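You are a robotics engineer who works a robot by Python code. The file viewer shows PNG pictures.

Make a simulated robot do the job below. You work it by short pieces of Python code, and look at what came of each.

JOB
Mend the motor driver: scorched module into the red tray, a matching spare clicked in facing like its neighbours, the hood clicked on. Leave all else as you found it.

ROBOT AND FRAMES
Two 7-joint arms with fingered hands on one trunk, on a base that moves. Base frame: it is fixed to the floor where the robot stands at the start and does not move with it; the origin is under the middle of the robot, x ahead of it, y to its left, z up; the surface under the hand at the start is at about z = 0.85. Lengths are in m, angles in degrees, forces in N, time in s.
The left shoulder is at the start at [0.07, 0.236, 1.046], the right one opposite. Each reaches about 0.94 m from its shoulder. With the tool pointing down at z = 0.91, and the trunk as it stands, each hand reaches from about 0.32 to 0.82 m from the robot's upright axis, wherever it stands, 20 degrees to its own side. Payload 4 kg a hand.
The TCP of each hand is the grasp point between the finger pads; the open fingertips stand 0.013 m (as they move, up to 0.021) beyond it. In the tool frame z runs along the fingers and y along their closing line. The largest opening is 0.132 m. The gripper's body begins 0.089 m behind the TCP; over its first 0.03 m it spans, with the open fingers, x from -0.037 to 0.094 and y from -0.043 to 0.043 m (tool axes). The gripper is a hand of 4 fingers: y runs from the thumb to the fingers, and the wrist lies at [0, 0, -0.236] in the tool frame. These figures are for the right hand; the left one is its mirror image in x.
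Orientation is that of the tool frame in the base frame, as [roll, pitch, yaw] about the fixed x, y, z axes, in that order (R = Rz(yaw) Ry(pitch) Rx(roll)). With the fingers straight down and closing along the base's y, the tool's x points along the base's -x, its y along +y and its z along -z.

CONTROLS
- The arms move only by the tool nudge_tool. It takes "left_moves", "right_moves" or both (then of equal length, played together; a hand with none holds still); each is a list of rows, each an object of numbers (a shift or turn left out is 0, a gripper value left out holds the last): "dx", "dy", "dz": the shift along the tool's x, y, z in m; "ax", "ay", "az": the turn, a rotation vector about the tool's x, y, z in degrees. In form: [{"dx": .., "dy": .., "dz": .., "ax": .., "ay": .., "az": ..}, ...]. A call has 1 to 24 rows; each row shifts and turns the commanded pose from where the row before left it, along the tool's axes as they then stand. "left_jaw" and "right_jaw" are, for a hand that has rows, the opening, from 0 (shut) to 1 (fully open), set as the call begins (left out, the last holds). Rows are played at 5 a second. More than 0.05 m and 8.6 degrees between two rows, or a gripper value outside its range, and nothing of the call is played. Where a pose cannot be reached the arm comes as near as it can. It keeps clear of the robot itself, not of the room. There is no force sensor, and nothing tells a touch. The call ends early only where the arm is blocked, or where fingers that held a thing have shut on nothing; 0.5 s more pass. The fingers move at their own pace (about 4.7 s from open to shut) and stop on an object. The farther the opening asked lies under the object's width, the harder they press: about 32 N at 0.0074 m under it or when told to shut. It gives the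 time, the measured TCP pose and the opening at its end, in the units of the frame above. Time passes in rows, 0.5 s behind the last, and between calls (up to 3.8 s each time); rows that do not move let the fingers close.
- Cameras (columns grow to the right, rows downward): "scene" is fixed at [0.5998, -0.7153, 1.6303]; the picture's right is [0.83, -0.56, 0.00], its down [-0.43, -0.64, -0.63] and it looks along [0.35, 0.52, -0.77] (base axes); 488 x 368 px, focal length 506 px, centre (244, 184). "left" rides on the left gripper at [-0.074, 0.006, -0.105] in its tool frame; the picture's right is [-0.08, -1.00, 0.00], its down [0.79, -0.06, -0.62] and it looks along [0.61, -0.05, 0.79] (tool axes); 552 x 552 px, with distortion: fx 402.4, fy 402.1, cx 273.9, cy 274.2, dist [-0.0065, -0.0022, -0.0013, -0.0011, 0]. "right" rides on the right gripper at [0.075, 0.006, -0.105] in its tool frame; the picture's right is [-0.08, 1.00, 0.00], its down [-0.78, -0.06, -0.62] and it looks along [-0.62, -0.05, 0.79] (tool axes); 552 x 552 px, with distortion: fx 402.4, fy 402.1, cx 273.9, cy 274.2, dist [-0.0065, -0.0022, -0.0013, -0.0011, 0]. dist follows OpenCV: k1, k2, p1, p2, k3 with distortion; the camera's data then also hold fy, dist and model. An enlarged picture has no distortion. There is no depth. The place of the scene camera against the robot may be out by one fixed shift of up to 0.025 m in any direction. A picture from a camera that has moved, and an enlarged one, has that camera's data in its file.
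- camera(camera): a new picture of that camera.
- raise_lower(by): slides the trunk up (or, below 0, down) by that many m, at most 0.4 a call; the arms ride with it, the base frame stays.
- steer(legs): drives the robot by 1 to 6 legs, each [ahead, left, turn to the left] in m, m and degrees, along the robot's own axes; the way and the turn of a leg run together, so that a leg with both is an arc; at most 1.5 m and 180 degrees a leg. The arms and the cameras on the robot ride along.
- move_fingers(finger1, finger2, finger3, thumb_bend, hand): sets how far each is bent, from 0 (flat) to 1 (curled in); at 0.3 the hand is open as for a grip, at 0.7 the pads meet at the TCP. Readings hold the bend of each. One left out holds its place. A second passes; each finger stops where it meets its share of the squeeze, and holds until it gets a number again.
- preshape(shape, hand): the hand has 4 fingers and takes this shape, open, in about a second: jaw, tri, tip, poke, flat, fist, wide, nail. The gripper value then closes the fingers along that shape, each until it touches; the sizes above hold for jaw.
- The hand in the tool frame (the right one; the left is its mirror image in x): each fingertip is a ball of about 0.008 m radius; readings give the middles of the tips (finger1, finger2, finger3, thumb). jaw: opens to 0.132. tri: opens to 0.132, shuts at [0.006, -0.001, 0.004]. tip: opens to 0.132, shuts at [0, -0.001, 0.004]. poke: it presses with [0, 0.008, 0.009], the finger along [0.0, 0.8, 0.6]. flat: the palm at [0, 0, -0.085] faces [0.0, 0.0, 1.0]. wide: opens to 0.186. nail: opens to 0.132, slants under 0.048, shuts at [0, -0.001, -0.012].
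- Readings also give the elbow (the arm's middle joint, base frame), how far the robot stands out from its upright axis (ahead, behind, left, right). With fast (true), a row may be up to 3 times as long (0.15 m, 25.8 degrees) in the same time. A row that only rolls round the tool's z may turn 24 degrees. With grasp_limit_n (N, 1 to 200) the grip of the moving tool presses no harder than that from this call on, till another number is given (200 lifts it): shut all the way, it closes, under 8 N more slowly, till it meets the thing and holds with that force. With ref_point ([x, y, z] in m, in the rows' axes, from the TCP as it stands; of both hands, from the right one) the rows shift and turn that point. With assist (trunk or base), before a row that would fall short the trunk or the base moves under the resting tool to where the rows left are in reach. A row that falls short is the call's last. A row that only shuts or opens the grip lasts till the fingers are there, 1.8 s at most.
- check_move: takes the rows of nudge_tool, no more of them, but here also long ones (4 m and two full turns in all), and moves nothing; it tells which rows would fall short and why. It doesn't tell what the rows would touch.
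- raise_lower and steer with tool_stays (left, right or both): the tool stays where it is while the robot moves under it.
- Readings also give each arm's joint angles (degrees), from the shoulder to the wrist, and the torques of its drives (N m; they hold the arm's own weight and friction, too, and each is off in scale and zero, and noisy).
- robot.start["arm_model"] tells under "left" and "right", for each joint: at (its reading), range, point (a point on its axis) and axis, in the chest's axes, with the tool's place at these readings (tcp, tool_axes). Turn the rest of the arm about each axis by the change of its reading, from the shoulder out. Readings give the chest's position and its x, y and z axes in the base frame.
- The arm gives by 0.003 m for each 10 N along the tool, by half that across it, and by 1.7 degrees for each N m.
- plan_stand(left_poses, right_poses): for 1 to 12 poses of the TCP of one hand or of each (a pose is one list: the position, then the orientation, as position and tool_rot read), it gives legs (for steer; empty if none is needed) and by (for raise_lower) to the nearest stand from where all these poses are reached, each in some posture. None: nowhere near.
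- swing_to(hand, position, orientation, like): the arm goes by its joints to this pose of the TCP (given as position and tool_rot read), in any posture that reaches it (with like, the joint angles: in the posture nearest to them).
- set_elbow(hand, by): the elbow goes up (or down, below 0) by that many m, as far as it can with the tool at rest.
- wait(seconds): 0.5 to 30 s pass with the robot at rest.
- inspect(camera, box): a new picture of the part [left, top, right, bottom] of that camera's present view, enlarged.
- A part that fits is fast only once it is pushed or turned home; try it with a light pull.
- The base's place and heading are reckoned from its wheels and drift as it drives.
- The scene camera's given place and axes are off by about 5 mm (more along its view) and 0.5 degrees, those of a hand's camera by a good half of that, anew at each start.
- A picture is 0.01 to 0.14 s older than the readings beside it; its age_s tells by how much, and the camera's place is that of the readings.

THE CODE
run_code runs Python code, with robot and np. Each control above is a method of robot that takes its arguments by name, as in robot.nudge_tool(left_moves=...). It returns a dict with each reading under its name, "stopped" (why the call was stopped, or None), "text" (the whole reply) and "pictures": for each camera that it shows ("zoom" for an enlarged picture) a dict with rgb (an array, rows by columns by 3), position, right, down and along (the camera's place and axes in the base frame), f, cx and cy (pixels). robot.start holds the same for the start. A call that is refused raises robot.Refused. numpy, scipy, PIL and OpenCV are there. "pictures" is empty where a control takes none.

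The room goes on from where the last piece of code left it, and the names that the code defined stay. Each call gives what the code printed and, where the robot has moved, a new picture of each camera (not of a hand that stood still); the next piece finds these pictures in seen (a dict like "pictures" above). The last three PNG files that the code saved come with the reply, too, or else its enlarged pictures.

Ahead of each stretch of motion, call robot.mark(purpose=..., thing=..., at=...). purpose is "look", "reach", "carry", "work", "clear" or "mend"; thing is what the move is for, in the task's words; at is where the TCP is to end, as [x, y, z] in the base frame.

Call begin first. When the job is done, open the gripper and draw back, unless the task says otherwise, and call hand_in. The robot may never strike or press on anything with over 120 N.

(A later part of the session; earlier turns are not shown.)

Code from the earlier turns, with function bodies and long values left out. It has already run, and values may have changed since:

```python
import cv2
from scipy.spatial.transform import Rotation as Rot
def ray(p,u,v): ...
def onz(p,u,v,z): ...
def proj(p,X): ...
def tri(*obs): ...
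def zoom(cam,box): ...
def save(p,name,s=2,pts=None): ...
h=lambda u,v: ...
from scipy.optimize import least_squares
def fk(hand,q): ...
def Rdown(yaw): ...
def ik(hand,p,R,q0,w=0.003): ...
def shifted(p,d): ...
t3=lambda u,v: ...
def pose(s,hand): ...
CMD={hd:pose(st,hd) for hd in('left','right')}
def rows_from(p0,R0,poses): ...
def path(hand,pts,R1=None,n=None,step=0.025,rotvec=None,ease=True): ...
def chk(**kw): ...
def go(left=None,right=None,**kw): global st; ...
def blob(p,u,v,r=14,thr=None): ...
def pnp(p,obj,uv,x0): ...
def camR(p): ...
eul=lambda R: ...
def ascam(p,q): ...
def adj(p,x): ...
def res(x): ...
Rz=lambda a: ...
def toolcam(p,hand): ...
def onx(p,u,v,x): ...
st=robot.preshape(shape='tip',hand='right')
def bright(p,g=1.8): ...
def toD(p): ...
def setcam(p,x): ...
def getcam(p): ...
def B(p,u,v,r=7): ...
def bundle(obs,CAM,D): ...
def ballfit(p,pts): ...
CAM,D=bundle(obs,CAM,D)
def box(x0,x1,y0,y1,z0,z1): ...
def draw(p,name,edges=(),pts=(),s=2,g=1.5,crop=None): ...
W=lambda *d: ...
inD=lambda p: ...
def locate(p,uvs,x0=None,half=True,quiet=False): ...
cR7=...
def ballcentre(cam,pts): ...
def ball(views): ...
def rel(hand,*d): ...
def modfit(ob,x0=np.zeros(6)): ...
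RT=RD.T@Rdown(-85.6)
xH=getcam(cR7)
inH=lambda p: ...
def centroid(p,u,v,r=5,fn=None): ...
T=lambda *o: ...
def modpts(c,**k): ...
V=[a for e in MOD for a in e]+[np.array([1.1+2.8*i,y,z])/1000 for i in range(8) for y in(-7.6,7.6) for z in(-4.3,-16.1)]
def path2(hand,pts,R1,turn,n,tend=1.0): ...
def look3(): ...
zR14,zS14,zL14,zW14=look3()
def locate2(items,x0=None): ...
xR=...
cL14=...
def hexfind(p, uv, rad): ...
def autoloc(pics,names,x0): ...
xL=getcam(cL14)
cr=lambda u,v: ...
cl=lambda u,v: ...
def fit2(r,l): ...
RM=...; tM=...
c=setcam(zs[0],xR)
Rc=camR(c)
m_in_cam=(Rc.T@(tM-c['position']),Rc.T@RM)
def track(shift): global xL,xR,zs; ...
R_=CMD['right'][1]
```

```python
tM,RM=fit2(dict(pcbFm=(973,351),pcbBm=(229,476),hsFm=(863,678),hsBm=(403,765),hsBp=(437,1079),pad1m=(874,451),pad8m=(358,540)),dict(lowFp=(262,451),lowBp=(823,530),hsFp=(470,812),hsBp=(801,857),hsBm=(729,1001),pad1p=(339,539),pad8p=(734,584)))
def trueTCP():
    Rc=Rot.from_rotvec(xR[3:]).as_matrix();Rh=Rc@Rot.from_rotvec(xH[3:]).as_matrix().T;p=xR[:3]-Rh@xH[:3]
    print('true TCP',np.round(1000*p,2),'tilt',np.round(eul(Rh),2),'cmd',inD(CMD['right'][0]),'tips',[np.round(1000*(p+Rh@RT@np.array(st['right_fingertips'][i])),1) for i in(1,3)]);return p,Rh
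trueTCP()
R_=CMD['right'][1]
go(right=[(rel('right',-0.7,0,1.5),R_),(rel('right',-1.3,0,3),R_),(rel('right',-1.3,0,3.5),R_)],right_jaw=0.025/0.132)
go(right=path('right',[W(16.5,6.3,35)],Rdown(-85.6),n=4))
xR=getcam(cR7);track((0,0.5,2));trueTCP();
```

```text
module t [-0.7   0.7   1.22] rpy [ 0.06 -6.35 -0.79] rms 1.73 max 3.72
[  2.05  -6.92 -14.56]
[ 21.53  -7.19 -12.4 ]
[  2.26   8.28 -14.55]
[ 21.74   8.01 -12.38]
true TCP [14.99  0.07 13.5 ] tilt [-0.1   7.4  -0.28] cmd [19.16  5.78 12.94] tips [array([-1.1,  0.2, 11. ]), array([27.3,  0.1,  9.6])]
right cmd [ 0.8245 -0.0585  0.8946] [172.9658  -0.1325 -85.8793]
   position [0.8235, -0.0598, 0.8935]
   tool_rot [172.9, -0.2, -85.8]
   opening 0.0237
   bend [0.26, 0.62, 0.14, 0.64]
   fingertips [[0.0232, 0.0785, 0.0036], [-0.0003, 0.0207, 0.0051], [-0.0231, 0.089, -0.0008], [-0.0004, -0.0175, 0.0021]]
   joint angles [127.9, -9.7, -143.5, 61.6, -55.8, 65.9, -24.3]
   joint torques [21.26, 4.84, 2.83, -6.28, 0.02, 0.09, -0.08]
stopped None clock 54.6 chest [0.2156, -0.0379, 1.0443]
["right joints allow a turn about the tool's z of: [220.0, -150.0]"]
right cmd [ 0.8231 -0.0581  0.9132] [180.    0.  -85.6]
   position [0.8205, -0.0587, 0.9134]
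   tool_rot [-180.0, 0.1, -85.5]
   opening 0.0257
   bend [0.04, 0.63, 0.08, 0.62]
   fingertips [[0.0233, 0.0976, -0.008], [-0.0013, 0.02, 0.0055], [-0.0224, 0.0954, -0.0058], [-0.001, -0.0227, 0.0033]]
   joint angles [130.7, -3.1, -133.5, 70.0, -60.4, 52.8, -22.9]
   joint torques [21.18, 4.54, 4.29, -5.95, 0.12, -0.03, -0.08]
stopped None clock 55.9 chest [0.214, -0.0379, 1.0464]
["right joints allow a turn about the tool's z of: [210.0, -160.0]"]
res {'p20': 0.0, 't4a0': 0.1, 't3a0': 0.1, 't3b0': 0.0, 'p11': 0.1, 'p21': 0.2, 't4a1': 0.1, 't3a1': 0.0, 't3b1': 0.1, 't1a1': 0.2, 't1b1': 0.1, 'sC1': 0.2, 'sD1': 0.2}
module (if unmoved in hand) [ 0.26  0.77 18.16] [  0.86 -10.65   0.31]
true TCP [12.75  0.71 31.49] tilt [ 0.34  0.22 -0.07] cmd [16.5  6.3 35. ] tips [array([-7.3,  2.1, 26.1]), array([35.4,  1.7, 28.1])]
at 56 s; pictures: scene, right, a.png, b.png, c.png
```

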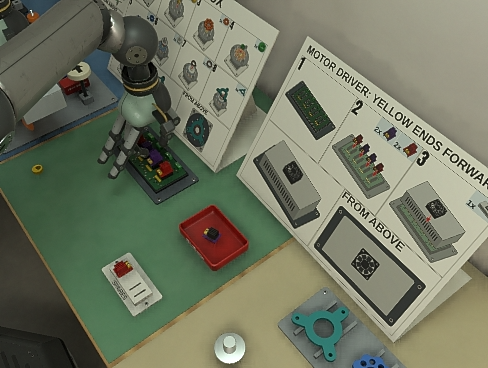

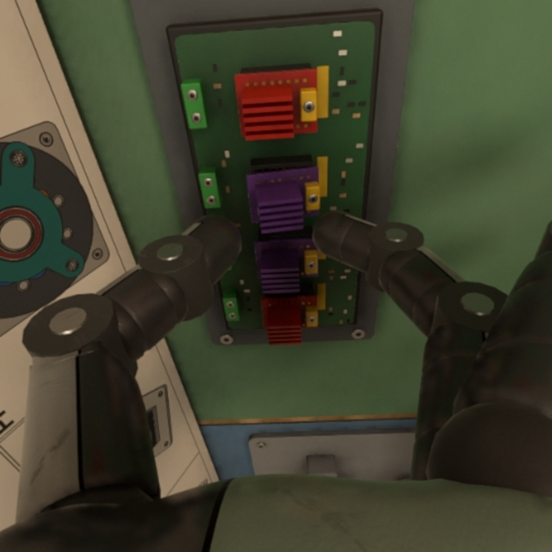

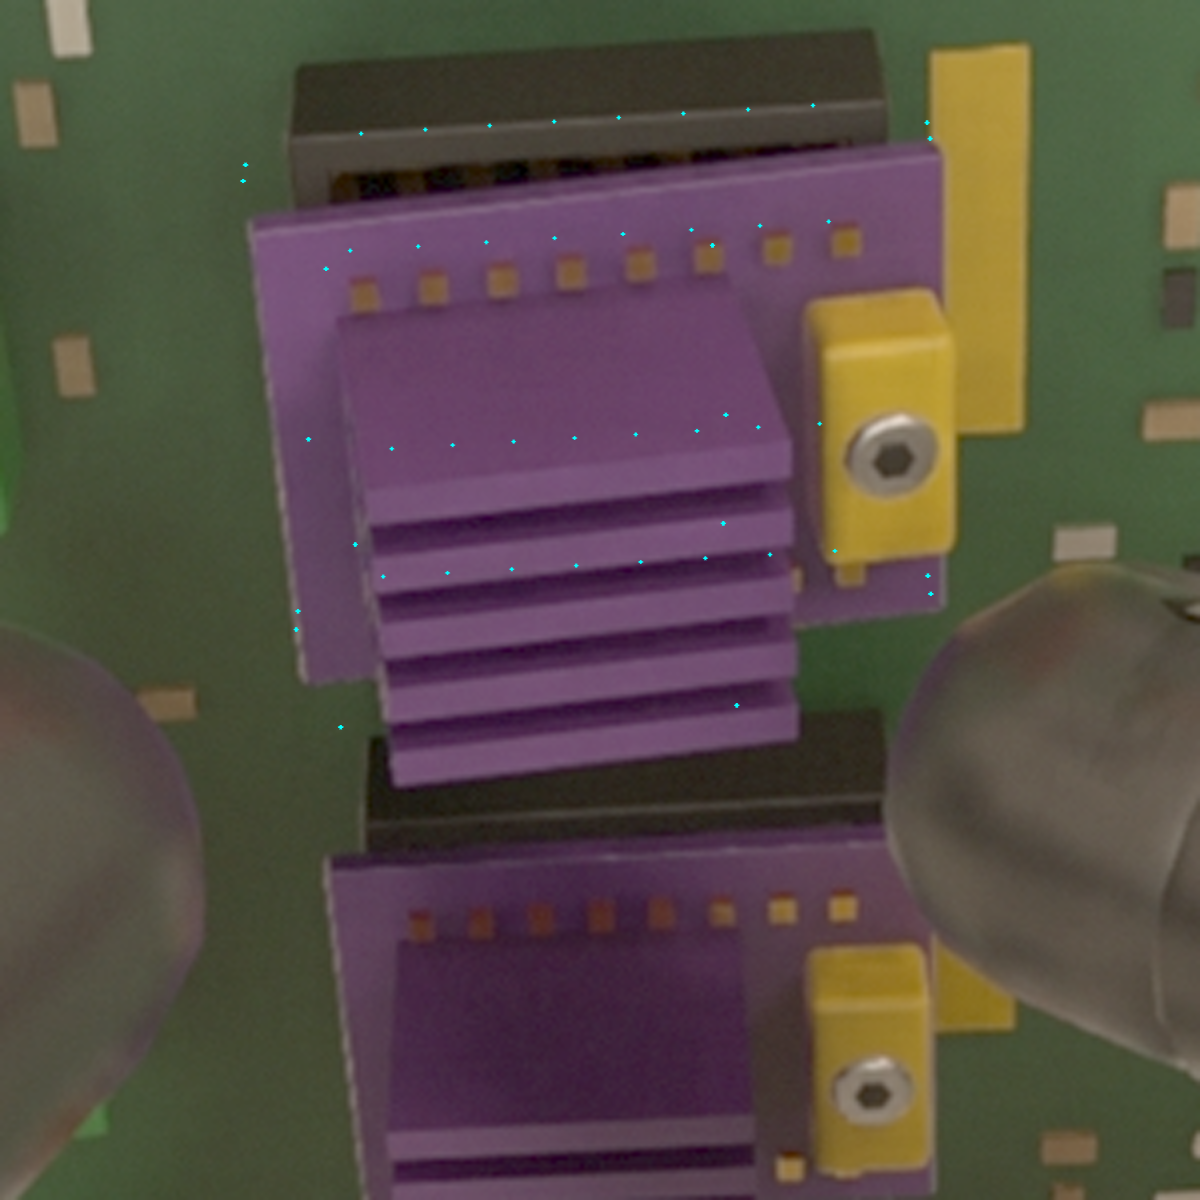

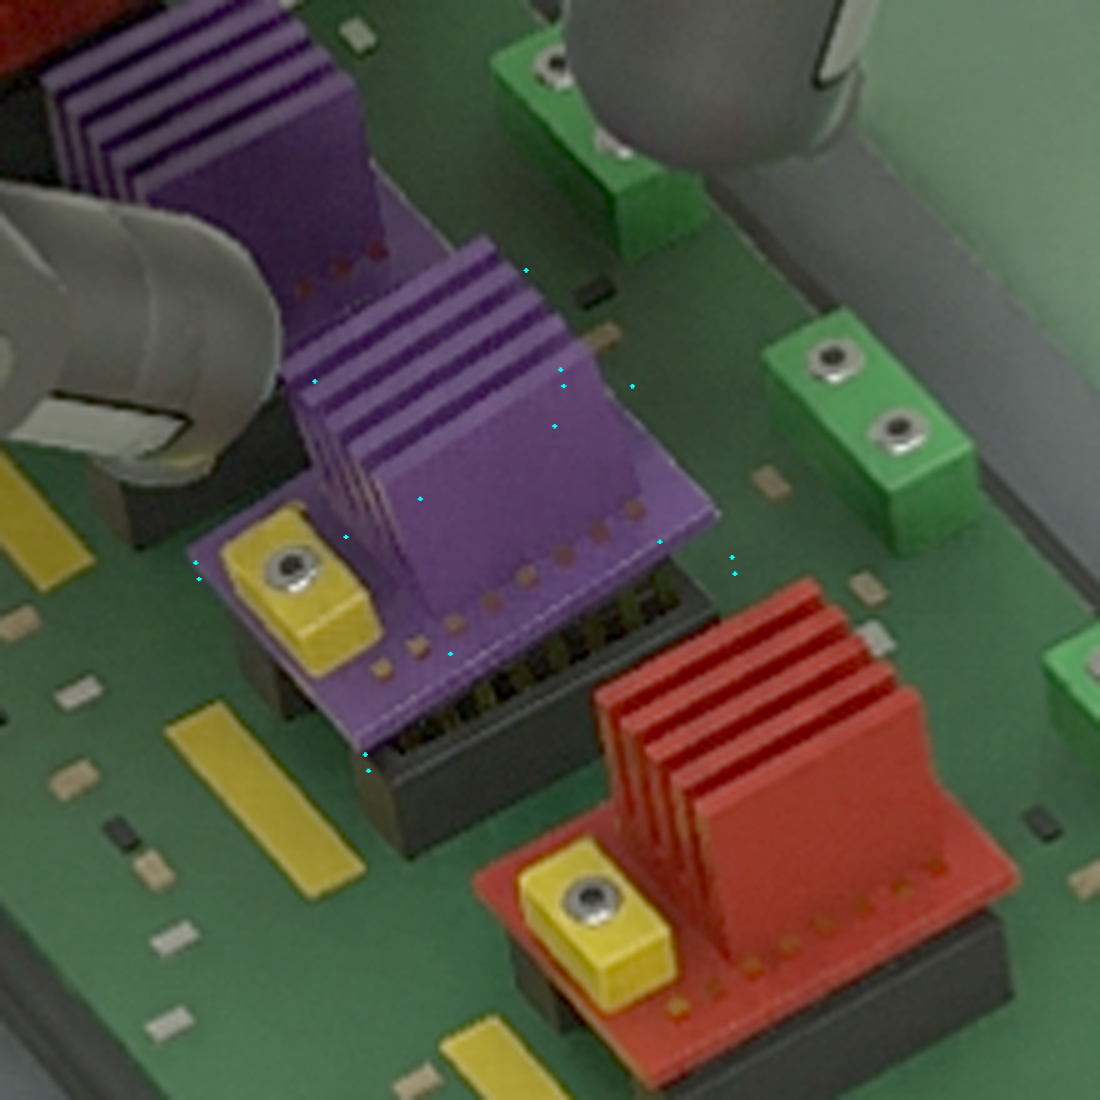

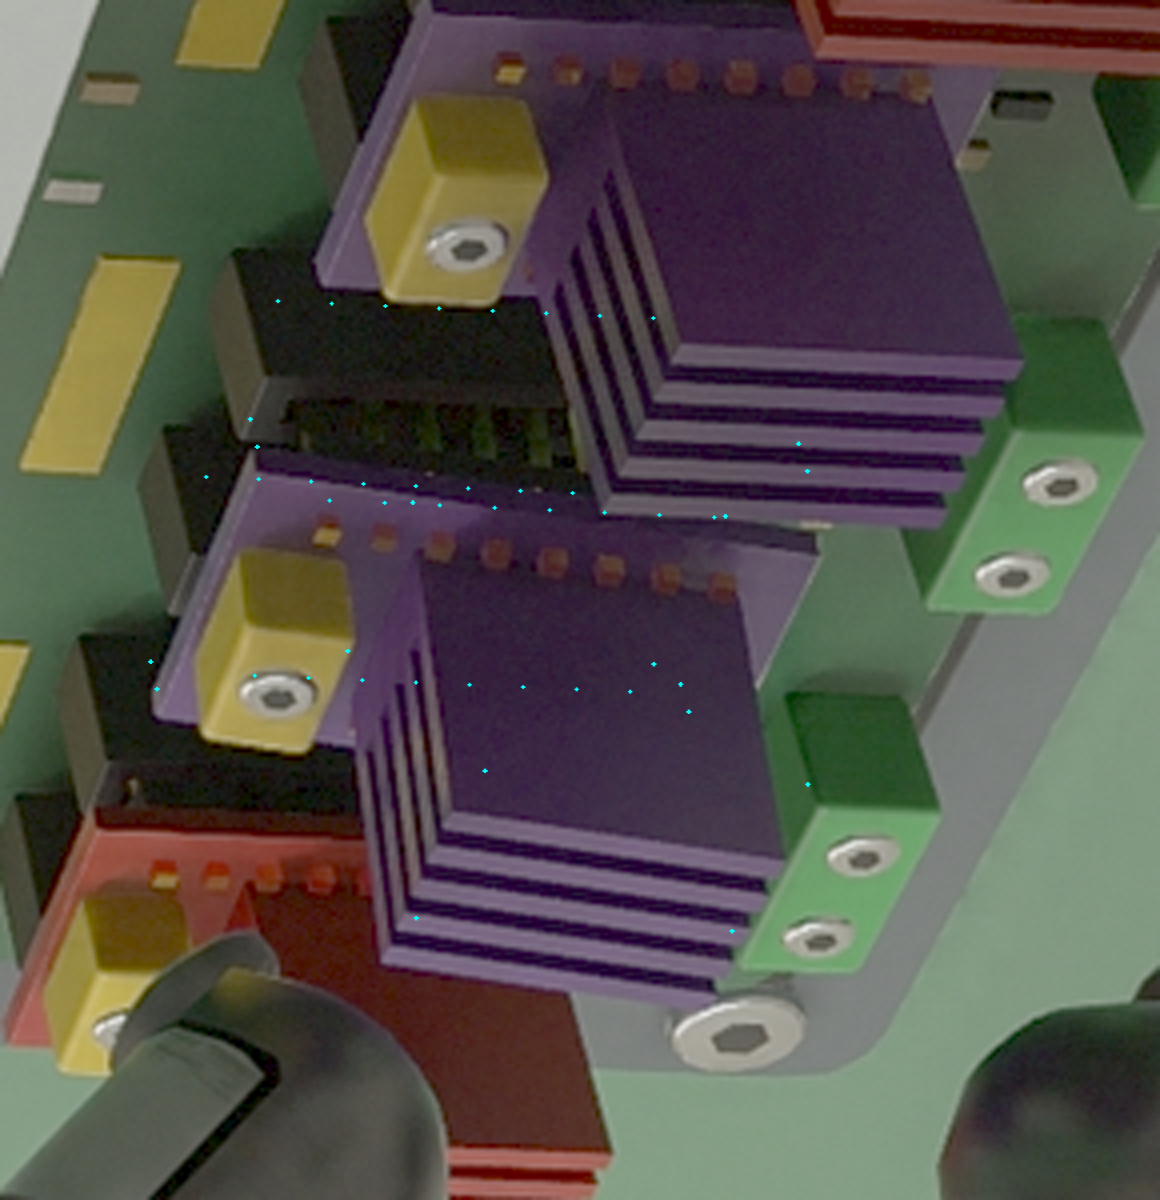

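```python
R_=CMD['right'][1]
robot.mark(purpose='work',thing='matching spare',at=[float(v) for v in W(16.5,5.4,21)])
go(right=[(W(16.5-2.2*s,6.3-0.9*s,35-1.5*s),R_) for s in(0.2,0.4,0.6,0.8,1.0)],right_jaw=0.0,grasp_limit_n=8)
go(right=[(W(14.3,5.4,31),R_),(W(14.8,5.4,28.5),R_),(W(15.3,5.4,26),R_),(W(15.8,5.4,24),R_),(W(16.2,5.4,22.3),R_),(W(16.3,5.4,21),R_)])
track((0,-.9,-9));trueTCP();
```

```text
right cmd [ 0.821  -0.0591  0.9117] [180.    0.  -85.6]
   position [0.8198, -0.0611, 0.9118]
   tool_rot [-180.0, 0.1, -85.5]
   opening 0.0
   bend [0.07, 0.7, 0.11, 0.7]
   fingertips [[0.0228, 0.0958, -0.0066], [-0.0006, 0.009, 0.0049], [-0.0226, 0.0927, -0.0047], [0.0012, -0.0058, 0.0037]]
   joint angles [130.7, -2.7, -133.3, 70.7, -60.4, 52.3, -22.7]
   joint torques [20.9, 3.72, 4.12, -6.12, 0.09, 0.13, -0.15]
stopped None clock 58.2 chest [0.2142, -0.0376, 1.0464]
["right joints allow a turn about the tool's z of: [210.0, -160.0]"]
right cmd [ 0.8229 -0.059   0.8992] [180.    0.  -85.6]
   position [0.822, -0.0603, 0.903]
   tool_rot [-179.7, 0.1, -85.7]
   opening 0.0
   bend [0.24, 0.71, 0.26, 0.7]
   fingertips [[0.0229, 0.0815, 0.0022], [-0.0002, 0.0061, 0.0043], [-0.0231, 0.0788, 0.0034], [0.0006, -0.0069, 0.0028]]
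   joint angles [129.7, -2.7, -133.3, 70.5, -60.0, 51.4, -22.4]
   joint torques [14.99, 1.59, 3.74, -3.25, 0.5, 0.19, -0.13]
stopped None clock 59.8 chest [0.2128, -0.0379, 1.0453]
["right joints allow a turn about the tool's z of: [210.0, -160.0]"]
res {'p20': 0.1, 't4a0': 0.2, 't4b0': 0.1, 't3a0': 0.0, 't3b0': 0.0, 'p11': 0.3, 'p21': 0.1, 't4a1': 0.1, 't4b1': 0.2, 't3a1': 0.0, 't3b1': 0.2, 't1a1': 0.3, 't1b1': 0.2, 'sC1': 0.1, 'sD1': 0.3}
module (if unmoved in hand) [ 1.33 -0.72  8.74] [  0.83 -10.81   0.21]
true TCP [13.78 -0.8  22.1 ] tilt [ 0.31  0.05 -0.19] cmd [16.3  5.4 21. ] tips [array([ 7.7, -0.6, 17.8]), array([20.7, -1.4, 19.3])]
at 60 s; pictures: scene, right, a.png, b.png, c.png
```

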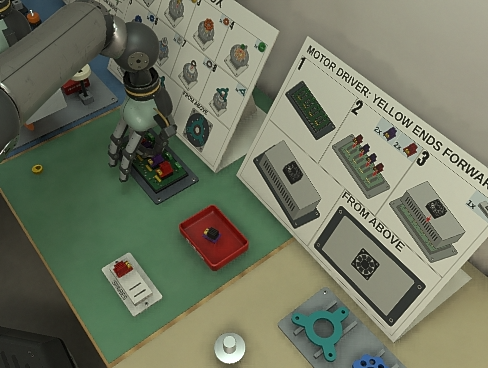

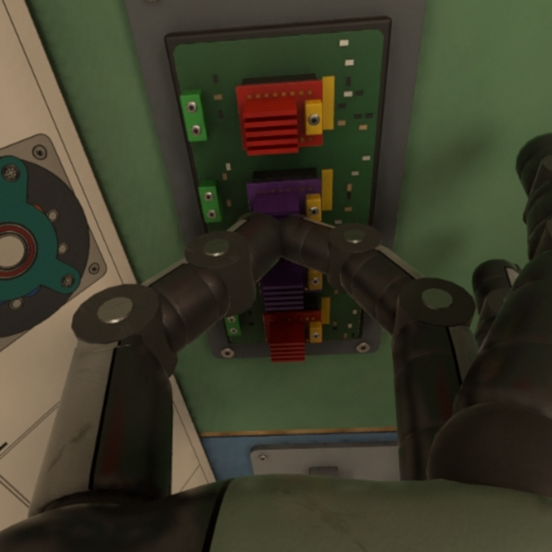

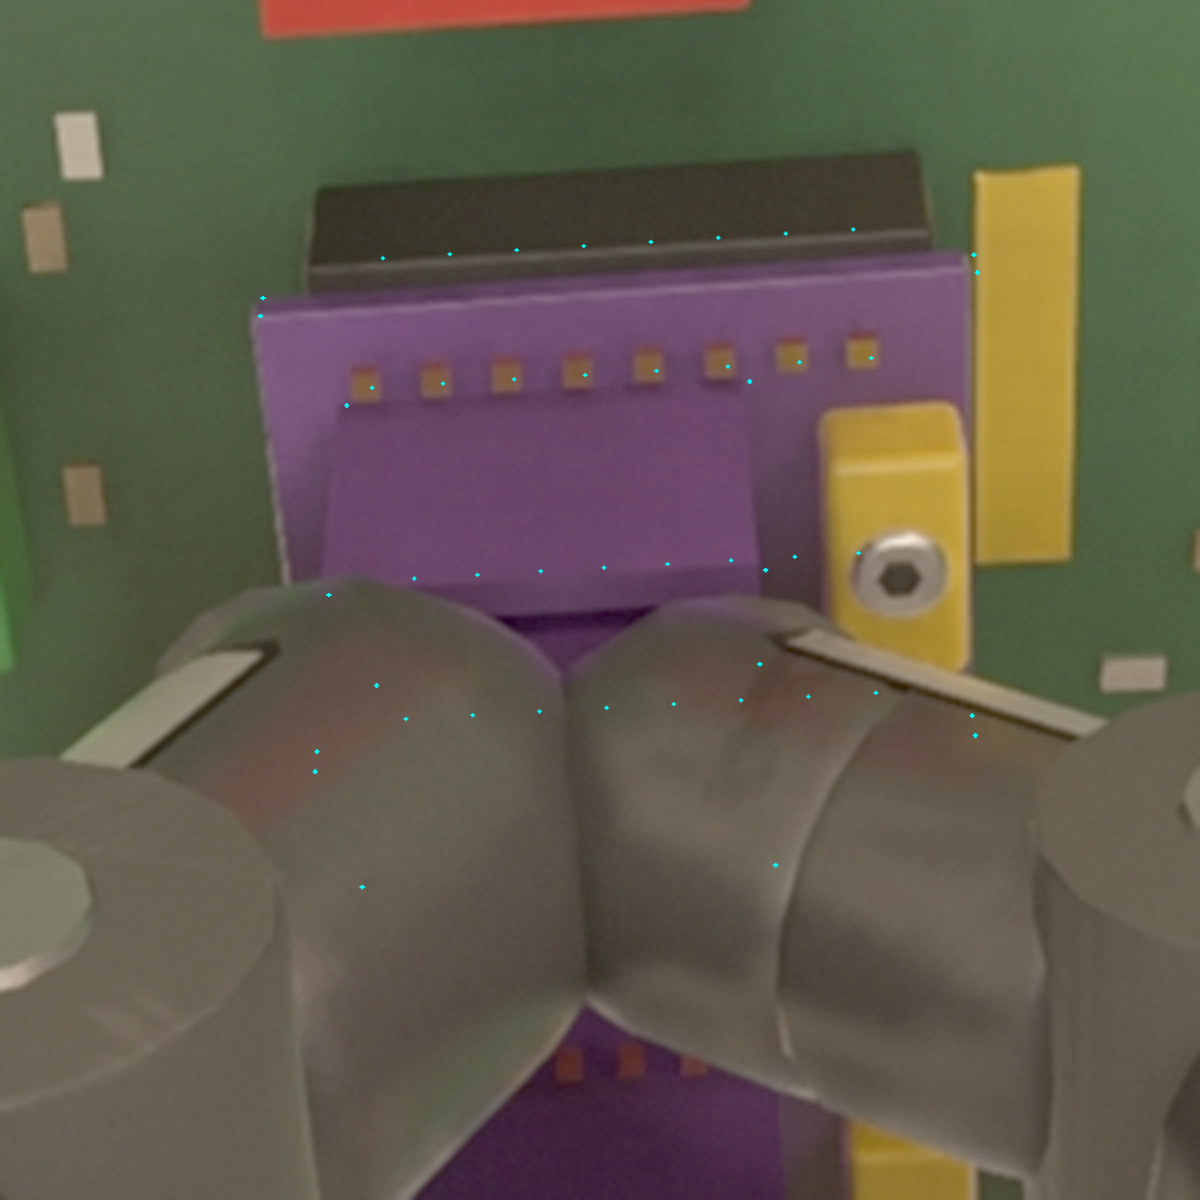

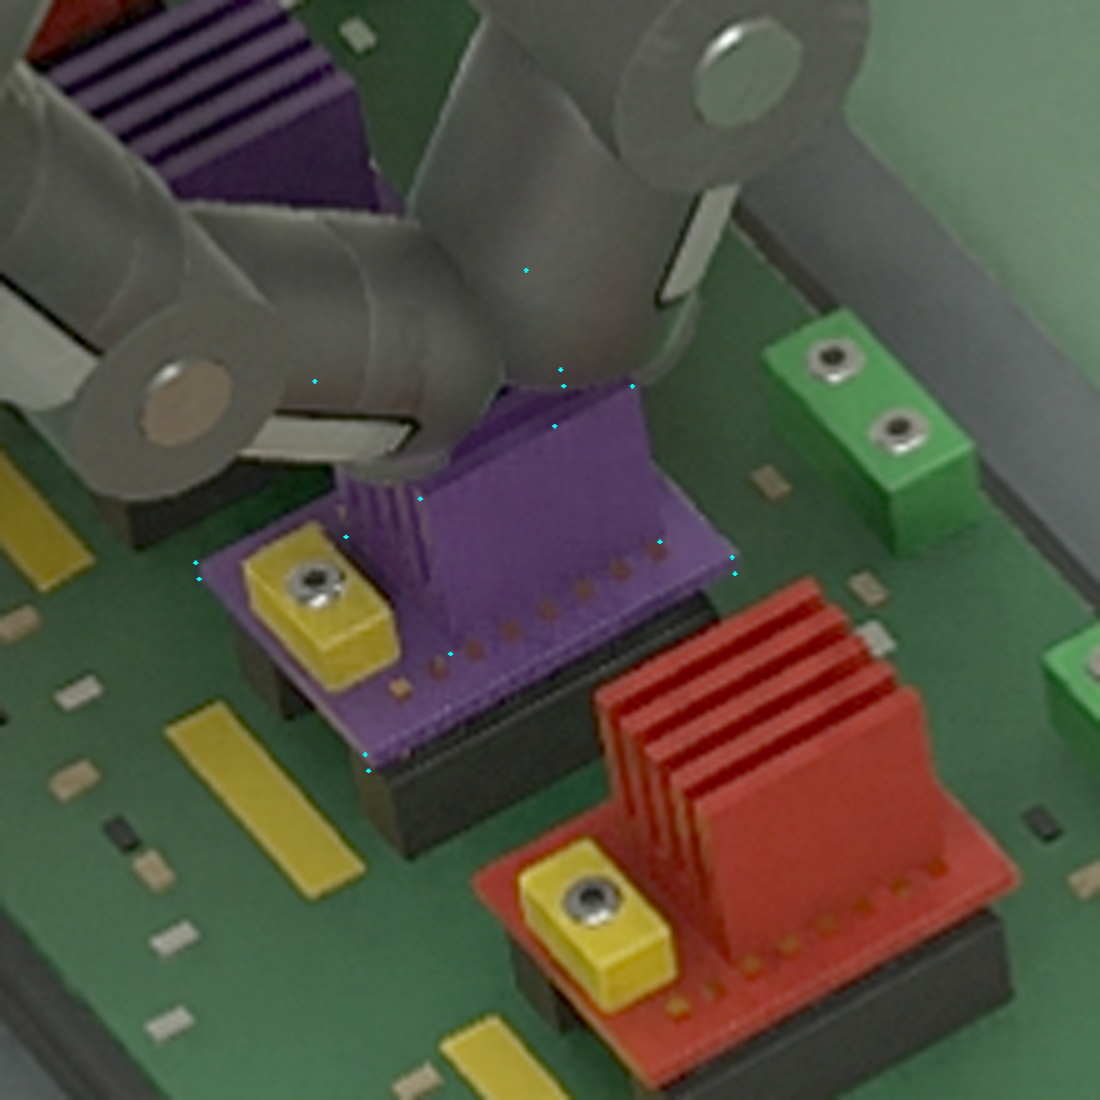

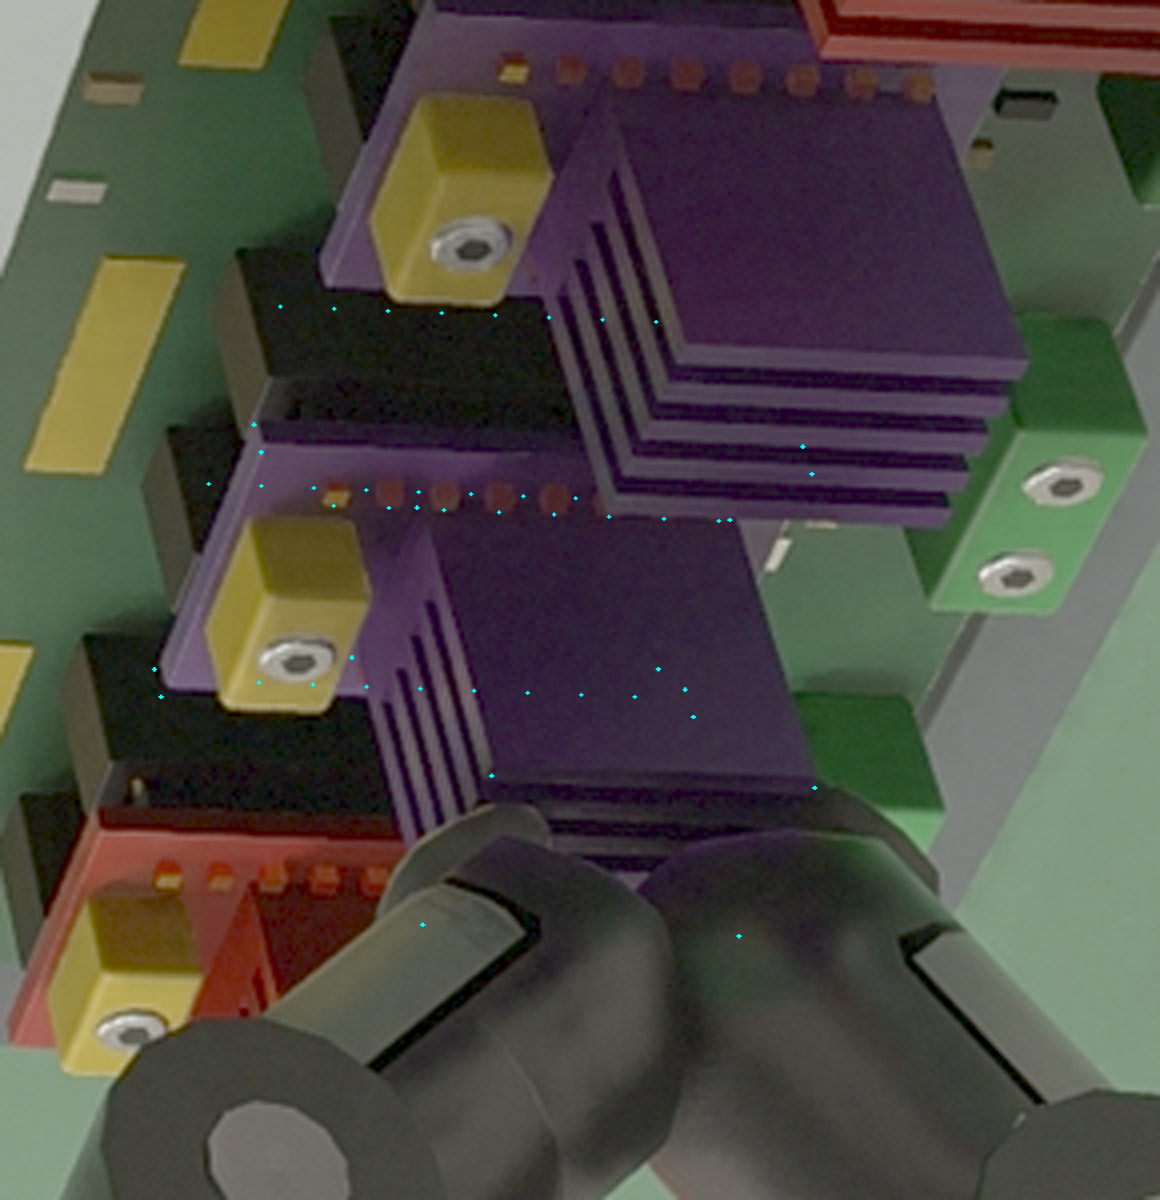

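```python
R_=CMD['right'][1]
go(right=[(W(16.1,5.7,19),R_),(W(16.0,5.9,16.8),R_)])
track((0,0,-1));trueTCP()
go(right=[(W(16.2,6.1,22),R_),(W(16.5,6.3,27),R_),(W(16.7,6.3,30),R_)])
go(right=[CMD['right']],right_jaw=0.024/0.132)
track((0,0.5,5));trueTCP();
```

```text
right cmd [ 0.8226 -0.0585  0.895 ] [180.    0.  -85.6]
   position [0.822, -0.0602, 0.9028]
   tool_rot [-179.4, 0.1, -85.8]
   opening 0.0
   bend [0.26, 0.71, 0.27, 0.7]
   fingertips [[0.0234, 0.0774, 0.0031], [-0.0002, 0.0061, 0.0043], [-0.023, 0.0769, 0.0032], [0.0, -0.0068, 0.0046]]
   joint angles [129.6, -2.6, -133.1, 70.6, -60.0, 51.0, -22.2]
   joint torques [9.49, 0.37, 3.39, -0.56, 0.77, 0.47, -0.08]
stopped None clock 60.5 chest [0.2133, -0.0392, 1.0459]
["right joints allow a turn about the tool's z of: [210.0, -160.0]"]
res {'p20': 0.0, 't4a0': 0.2, 't4b0': 0.1, 't3a0': 0.1, 't3b0': 0.2, 'p11': 0.2, 'p21': 0.1, 't4a1': 0.1, 't4b1': 0.2, 't3a1': 0.0, 't3b1': 0.1, 't1a1': 0.3, 't1b1': 0.1, 'sC1': 0.1, 'sD1': 0.2}
module (if unmoved in hand) [ 1.42 -0.65  8.56] [  0.78 -11.13   0.15]
true TCP [13.8  -0.73 21.99] tilt [ 0.27 -0.26 -0.26] cmd [16.   5.9 16.8] tips [array([ 7.7, -0.5, 17.7]), array([20.6, -0.7, 17.4])]
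right cmd [ 0.8233 -0.058   0.9082] [180.    0.  -85.6]
   position [0.8221, -0.0587, 0.9066]
   tool_rot [-179.9, 0.1, -85.6]
   opening 0.0
   bend [0.26, 0.7, 0.26, 0.7]
   fingertips [[0.0234, 0.0774, 0.0031], [-0.0007, 0.0068, 0.0049], [-0.0228, 0.0786, 0.0035], [0.0003, -0.005, 0.0023]]
   joint angles [130.1, -3.0, -133.2, 70.2, -60.4, 52.0, -22.7]
   joint torques [20.31, 4.1, 3.9, -6.19, 0.16, 0.1, -0.16]
stopped None clock 61.7 chest [0.2137, -0.039, 1.0465]
["right joints allow a turn about the tool's z of: [210.0, -160.0]"]
right cmd [ 0.8233 -0.058   0.9082] [180.    0.  -85.6]
   position [0.8222, -0.0589, 0.9065]
   tool_rot [-179.9, 0.1, -85.7]
   opening 0.0255
   bend [0.02, 0.63, 0.01, 0.62]
   fingertips [[0.0227, 0.1003, -0.0103], [0.0005, 0.0193, 0.0048], [-0.0222, 0.1025, -0.0123], [0.0003, -0.0224, 0.0031]]
   joint angles [130.0, -3.0, -133.2, 70.2, -60.4, 52.0, -22.7]
   joint torques [20.7, 4.02, 4.29, -5.96, 0.11, 0.04, -0.13]
stopped None clock 63.0 chest [0.2137, -0.039, 1.0466]
["right joints allow a turn about the tool's z of: [210.0, -160.0]"]
res {'p20': 0.1, 't4a0': 0.1, 't4b0': 0.1, 't3a0': 0.1, 't3b0': 0.2, 'p11': 0.1, 'p21': 0.1, 't4a1': 0.2, 't3a1': 0.1, 't3b1': 0.2, 't1a1': 0.1, 't1b1': 0.3, 'sC1': 0.1, 'sD1': 0.1}
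module (if unmoved in hand) [ 1.04  0.92 12.1 ] [  0.8  -10.64   0.32]
true TCP [13.53  0.87 25.43] tilt [ 0.29  0.22 -0.08] cmd [16.7  6.3 30. ] tips [array([-5.8,  0.4, 20.7]), array([35.9,  0.6, 22.2])]
at 63 s; pictures: scene, right, a.png, b.png, c.png
```

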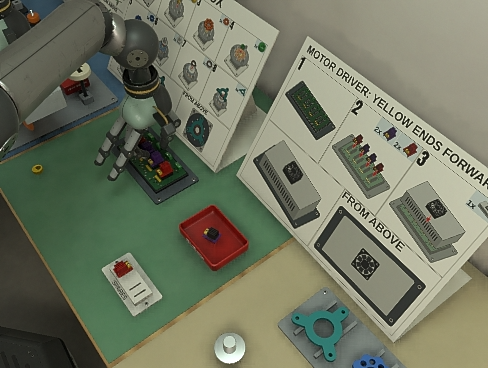

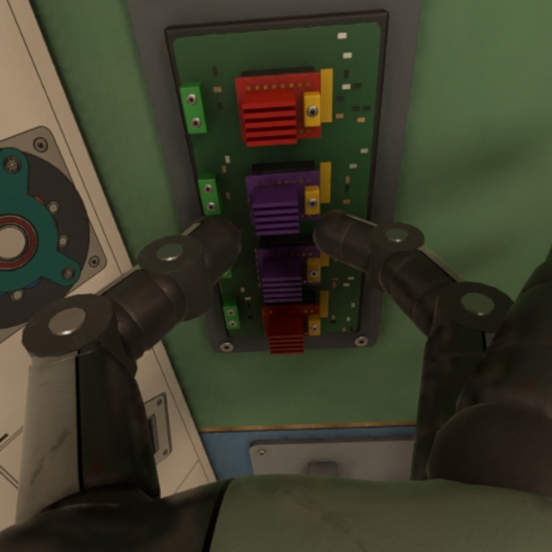

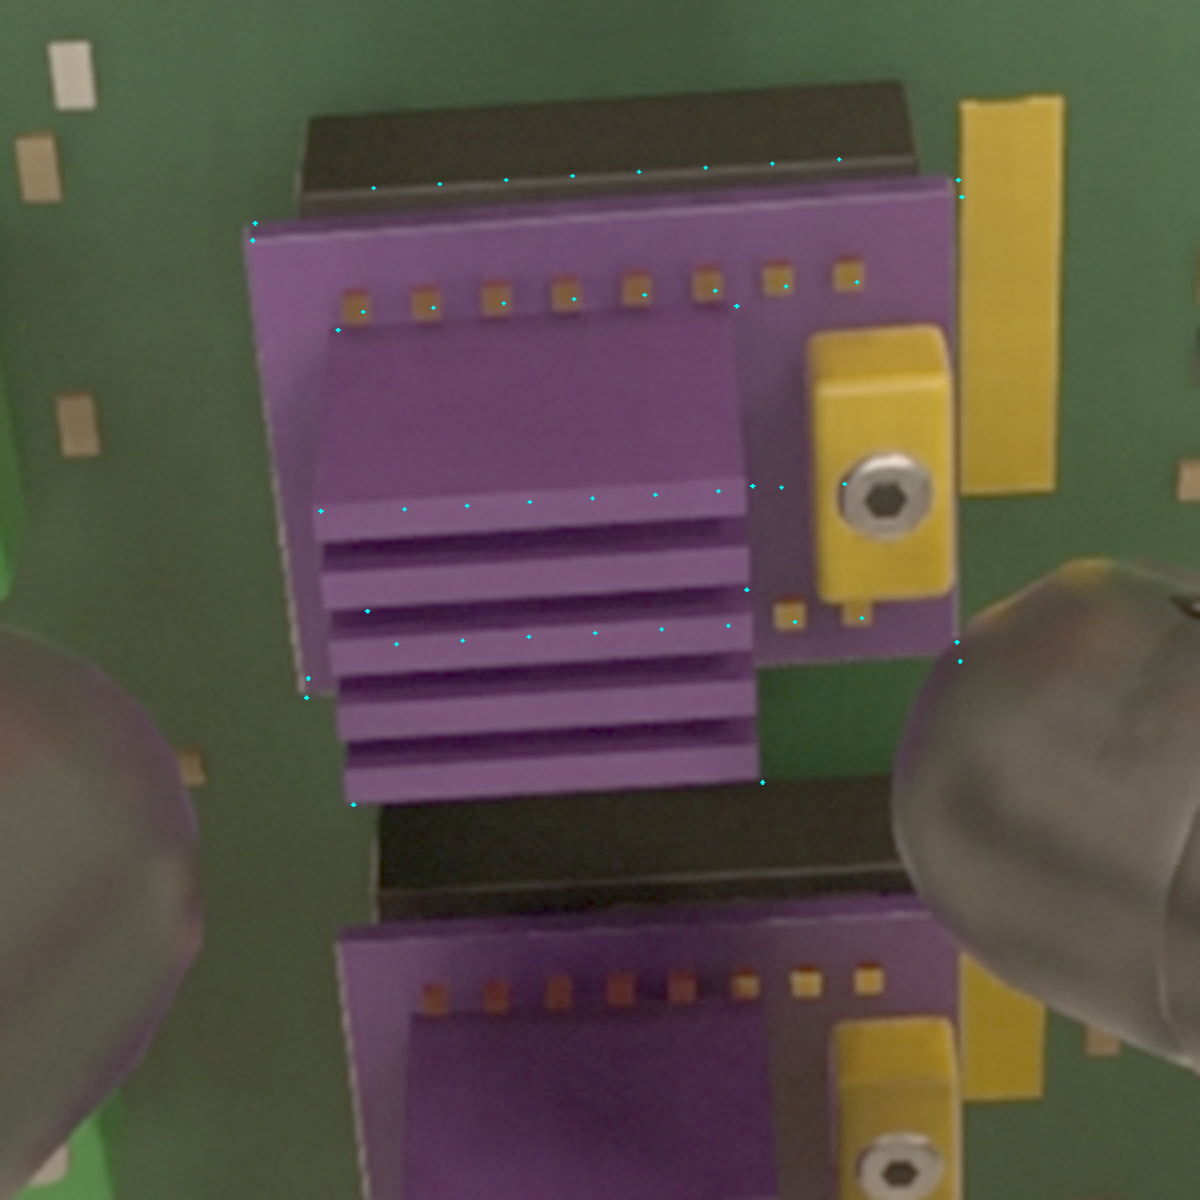

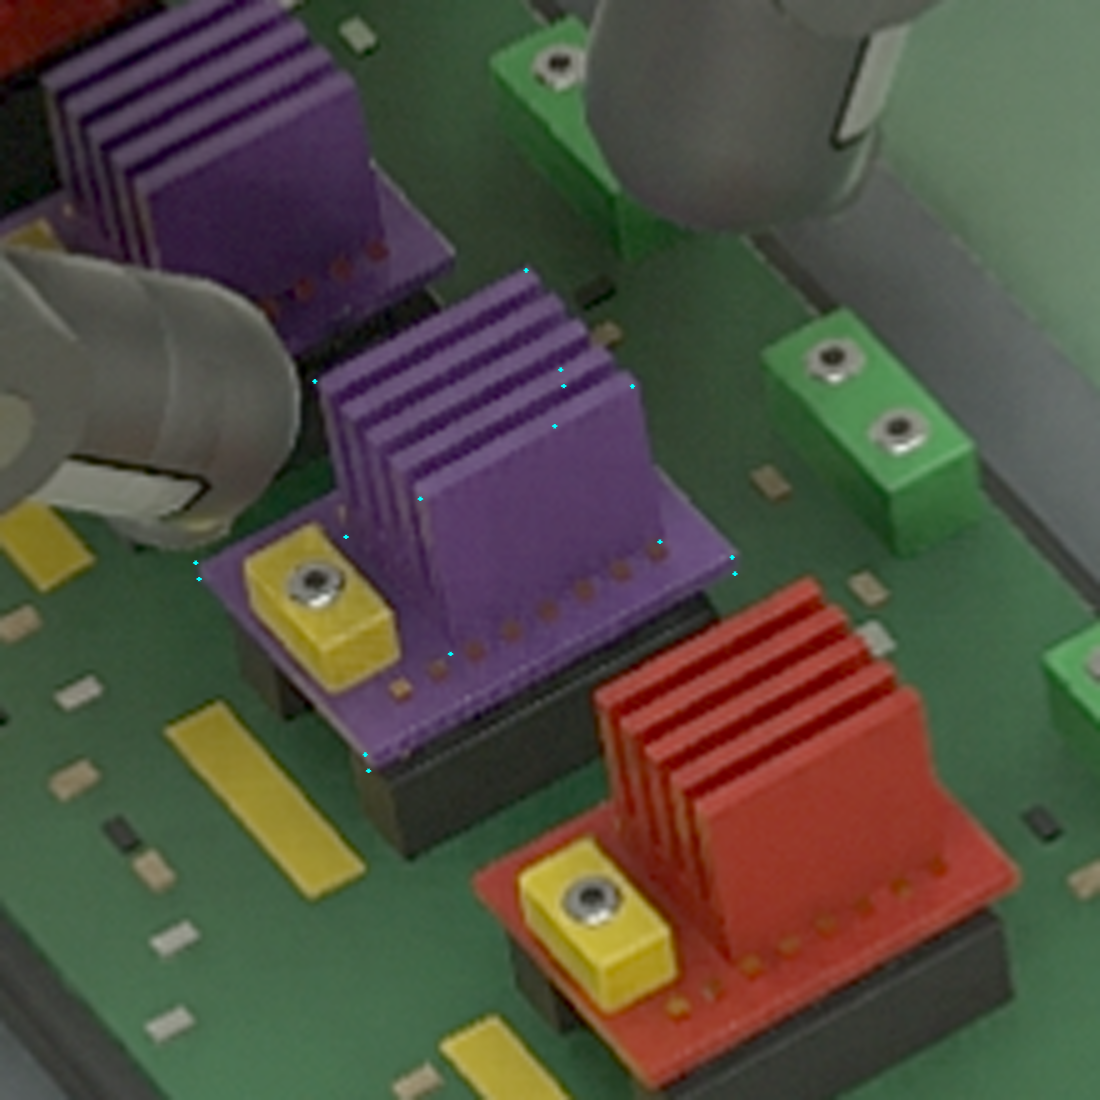

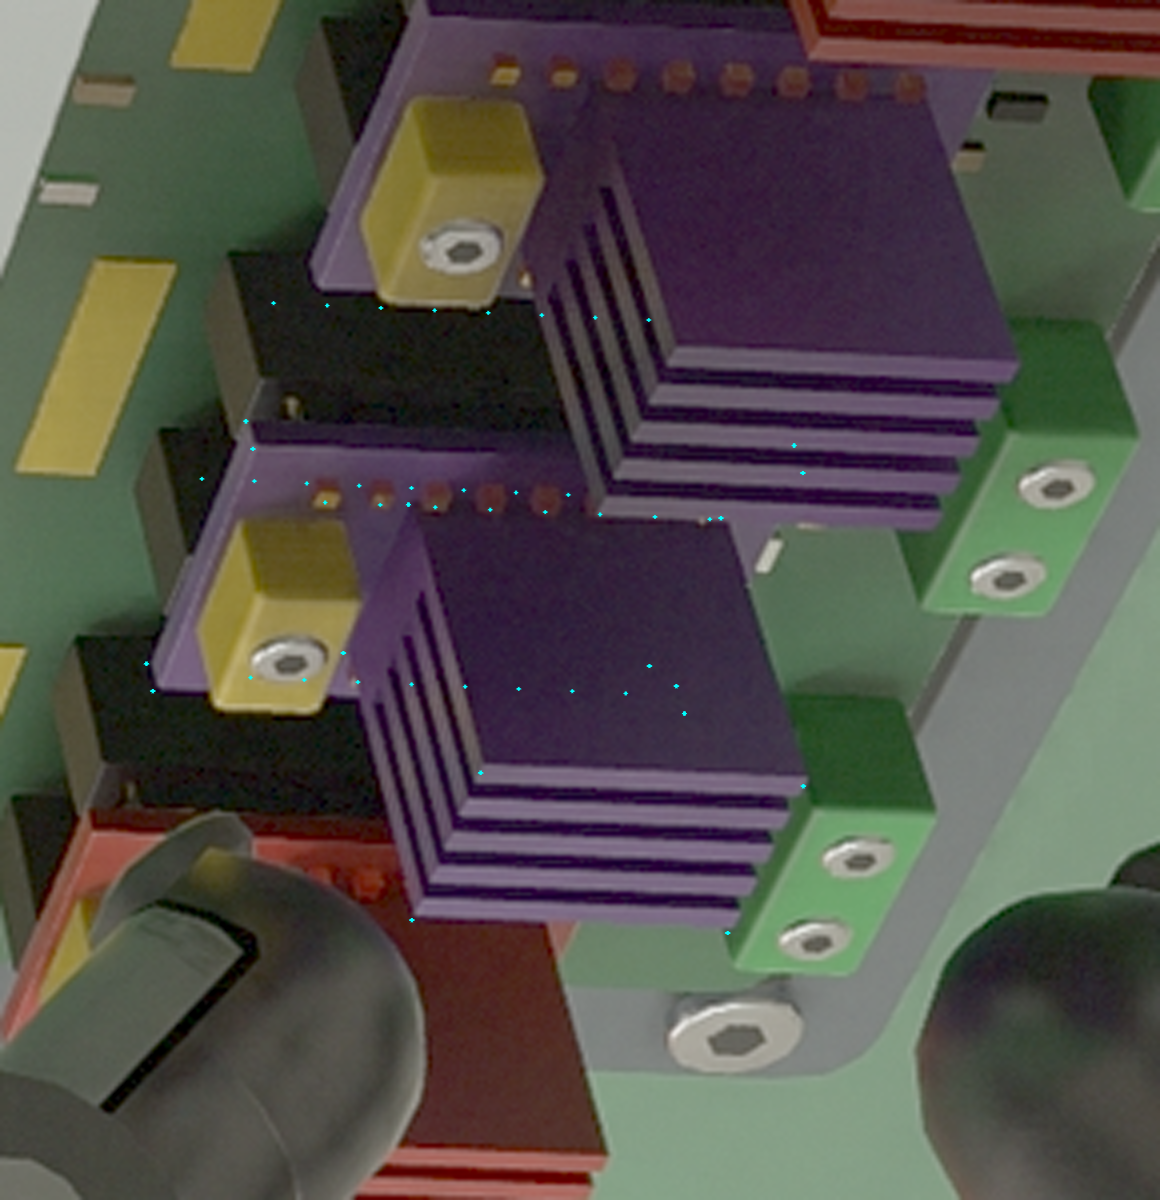

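```python
def pot3():
    a=setcam(zs[0],xR);b=setcam(zs[2],xL);o=[]
    for c in(a,b):
        rad=0.0018*c['f']/((D['p3']-c['position'])@c['along']);o.append((c,*hexfind(c,proj(c,D['p3']),rad)))
    print('trimmer screw (old module: 0,0,0)',np.round(1000*tri(*o)[0],2))
pot3()
robot.mark(purpose='work',thing='matching spare',at=[float(v) for v in W(16.7,5.9,20)])
go(right=path('right',[W(16.7,5.9,17.6)],n=3))
go(right=[CMD['right']],right_jaw=0.0,grasp_limit_n=3)
go(right=path('right',[rel('right',0,0,2.3)],n=3,ease=False))
track((0,-.5,-10.5));trueTCP();
```

```text
trimmer screw (old module: 0,0,0) [ 0.36 -0.15 -0.09]
right cmd [ 0.8233 -0.0584  0.8958] [180.    0.  -85.6]
   position [0.8213, -0.0593, 0.8956]
   tool_rot [-179.9, 0.1, -85.7]
   opening 0.0241
   bend [0.02, 0.63, 0.01, 0.62]
   fingertips [[0.0229, 0.1006, -0.0095], [0.0005, 0.0193, 0.0048], [-0.0222, 0.1025, -0.0123], [0.0003, -0.0224, 0.0031]]
   joint angles [128.9, -2.6, -132.9, 70.9, -59.9, 50.4, -22.0]
   joint torques [21.15, 4.19, 4.6, -5.63, 0.14, -0.04, -0.1]
stopped None clock 63.9 chest [0.2138, -0.039, 1.0466]
["right joints allow a turn about the tool's z of: [210.0, -160.0]"]
right cmd [ 0.8233 -0.0584  0.8958] [180.    0.  -85.6]
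   position [0.8209, -0.0598, 0.8951]
   tool_rot [-179.9, 0.1, -85.7]
   opening 0.0155
   bend [0.06, 0.64, 0.08, 0.65]
   fingertips [[0.0237, 0.0984, -0.0086], [-0.0001, 0.0166, 0.006], [-0.0232, 0.0972, -0.0068], [0.0001, -0.0167, 0.0028]]
   joint angles [128.9, -2.5, -132.9, 71.0, -59.9, 50.3, -22.0]
   joint torques [21.46, 3.49, 4.73, -6.65, 0.43, -0.04, -0.18]
stopped None clock 65.2 chest [0.2136, -0.0392, 1.0465]
["right joints allow a turn about the tool's z of: [210.0, -160.0]"]
right cmd [ 0.8233 -0.0584  0.8981] [180.    0.  -85.6]
   position [0.8209, -0.0594, 0.8962]
   tool_rot [-179.9, 0.2, -85.7]
   opening 0.0139
   bend [0.12, 0.67, 0.13, 0.66]
   fingertips [[0.0235, 0.0917, -0.0034], [0.0002, 0.014, 0.0051], [-0.0232, 0.0916, -0.0037], [-0.0001, -0.0158, 0.0029]]
   joint angles [129.2, -2.5, -132.9, 70.9, -60.0, 50.6, -22.2]
   joint torques [20.99, 3.55, 4.39, -6.21, 0.13, -0.1, -0.17]
stopped None clock 66.3 chest [0.2138, -0.039, 1.0466]
["right joints allow a turn about the tool's z of: [210.0, -160.0]"]
res {'p20': 0.1, 't4a0': 0.2, 't3a0': 2.1, 't3b0': 0.2, 'p11': 0.1, 'p21': 0.3, 't4a1': 0.1, 't4b1': 0.3, 't3a1': 2.3, 't3b1': 0.3, 't1a1': 0.1, 't1b1': 0.2, 'sC1': 0.1, 'sD1': 0.1}
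module (if unmoved in hand) [0.91 0.24 2.55] [  0.8  -10.61   0.31]
true TCP [13.41  0.19 15.87] tilt [ 0.28  0.25 -0.09] cmd [16.7  5.9 19.9] tips [array([-0.6,  0. , 10.8]), array([29.2,  0.3, 12.9])]
at 66 s; pictures: scene, right, a.png, b.png, c.png
```

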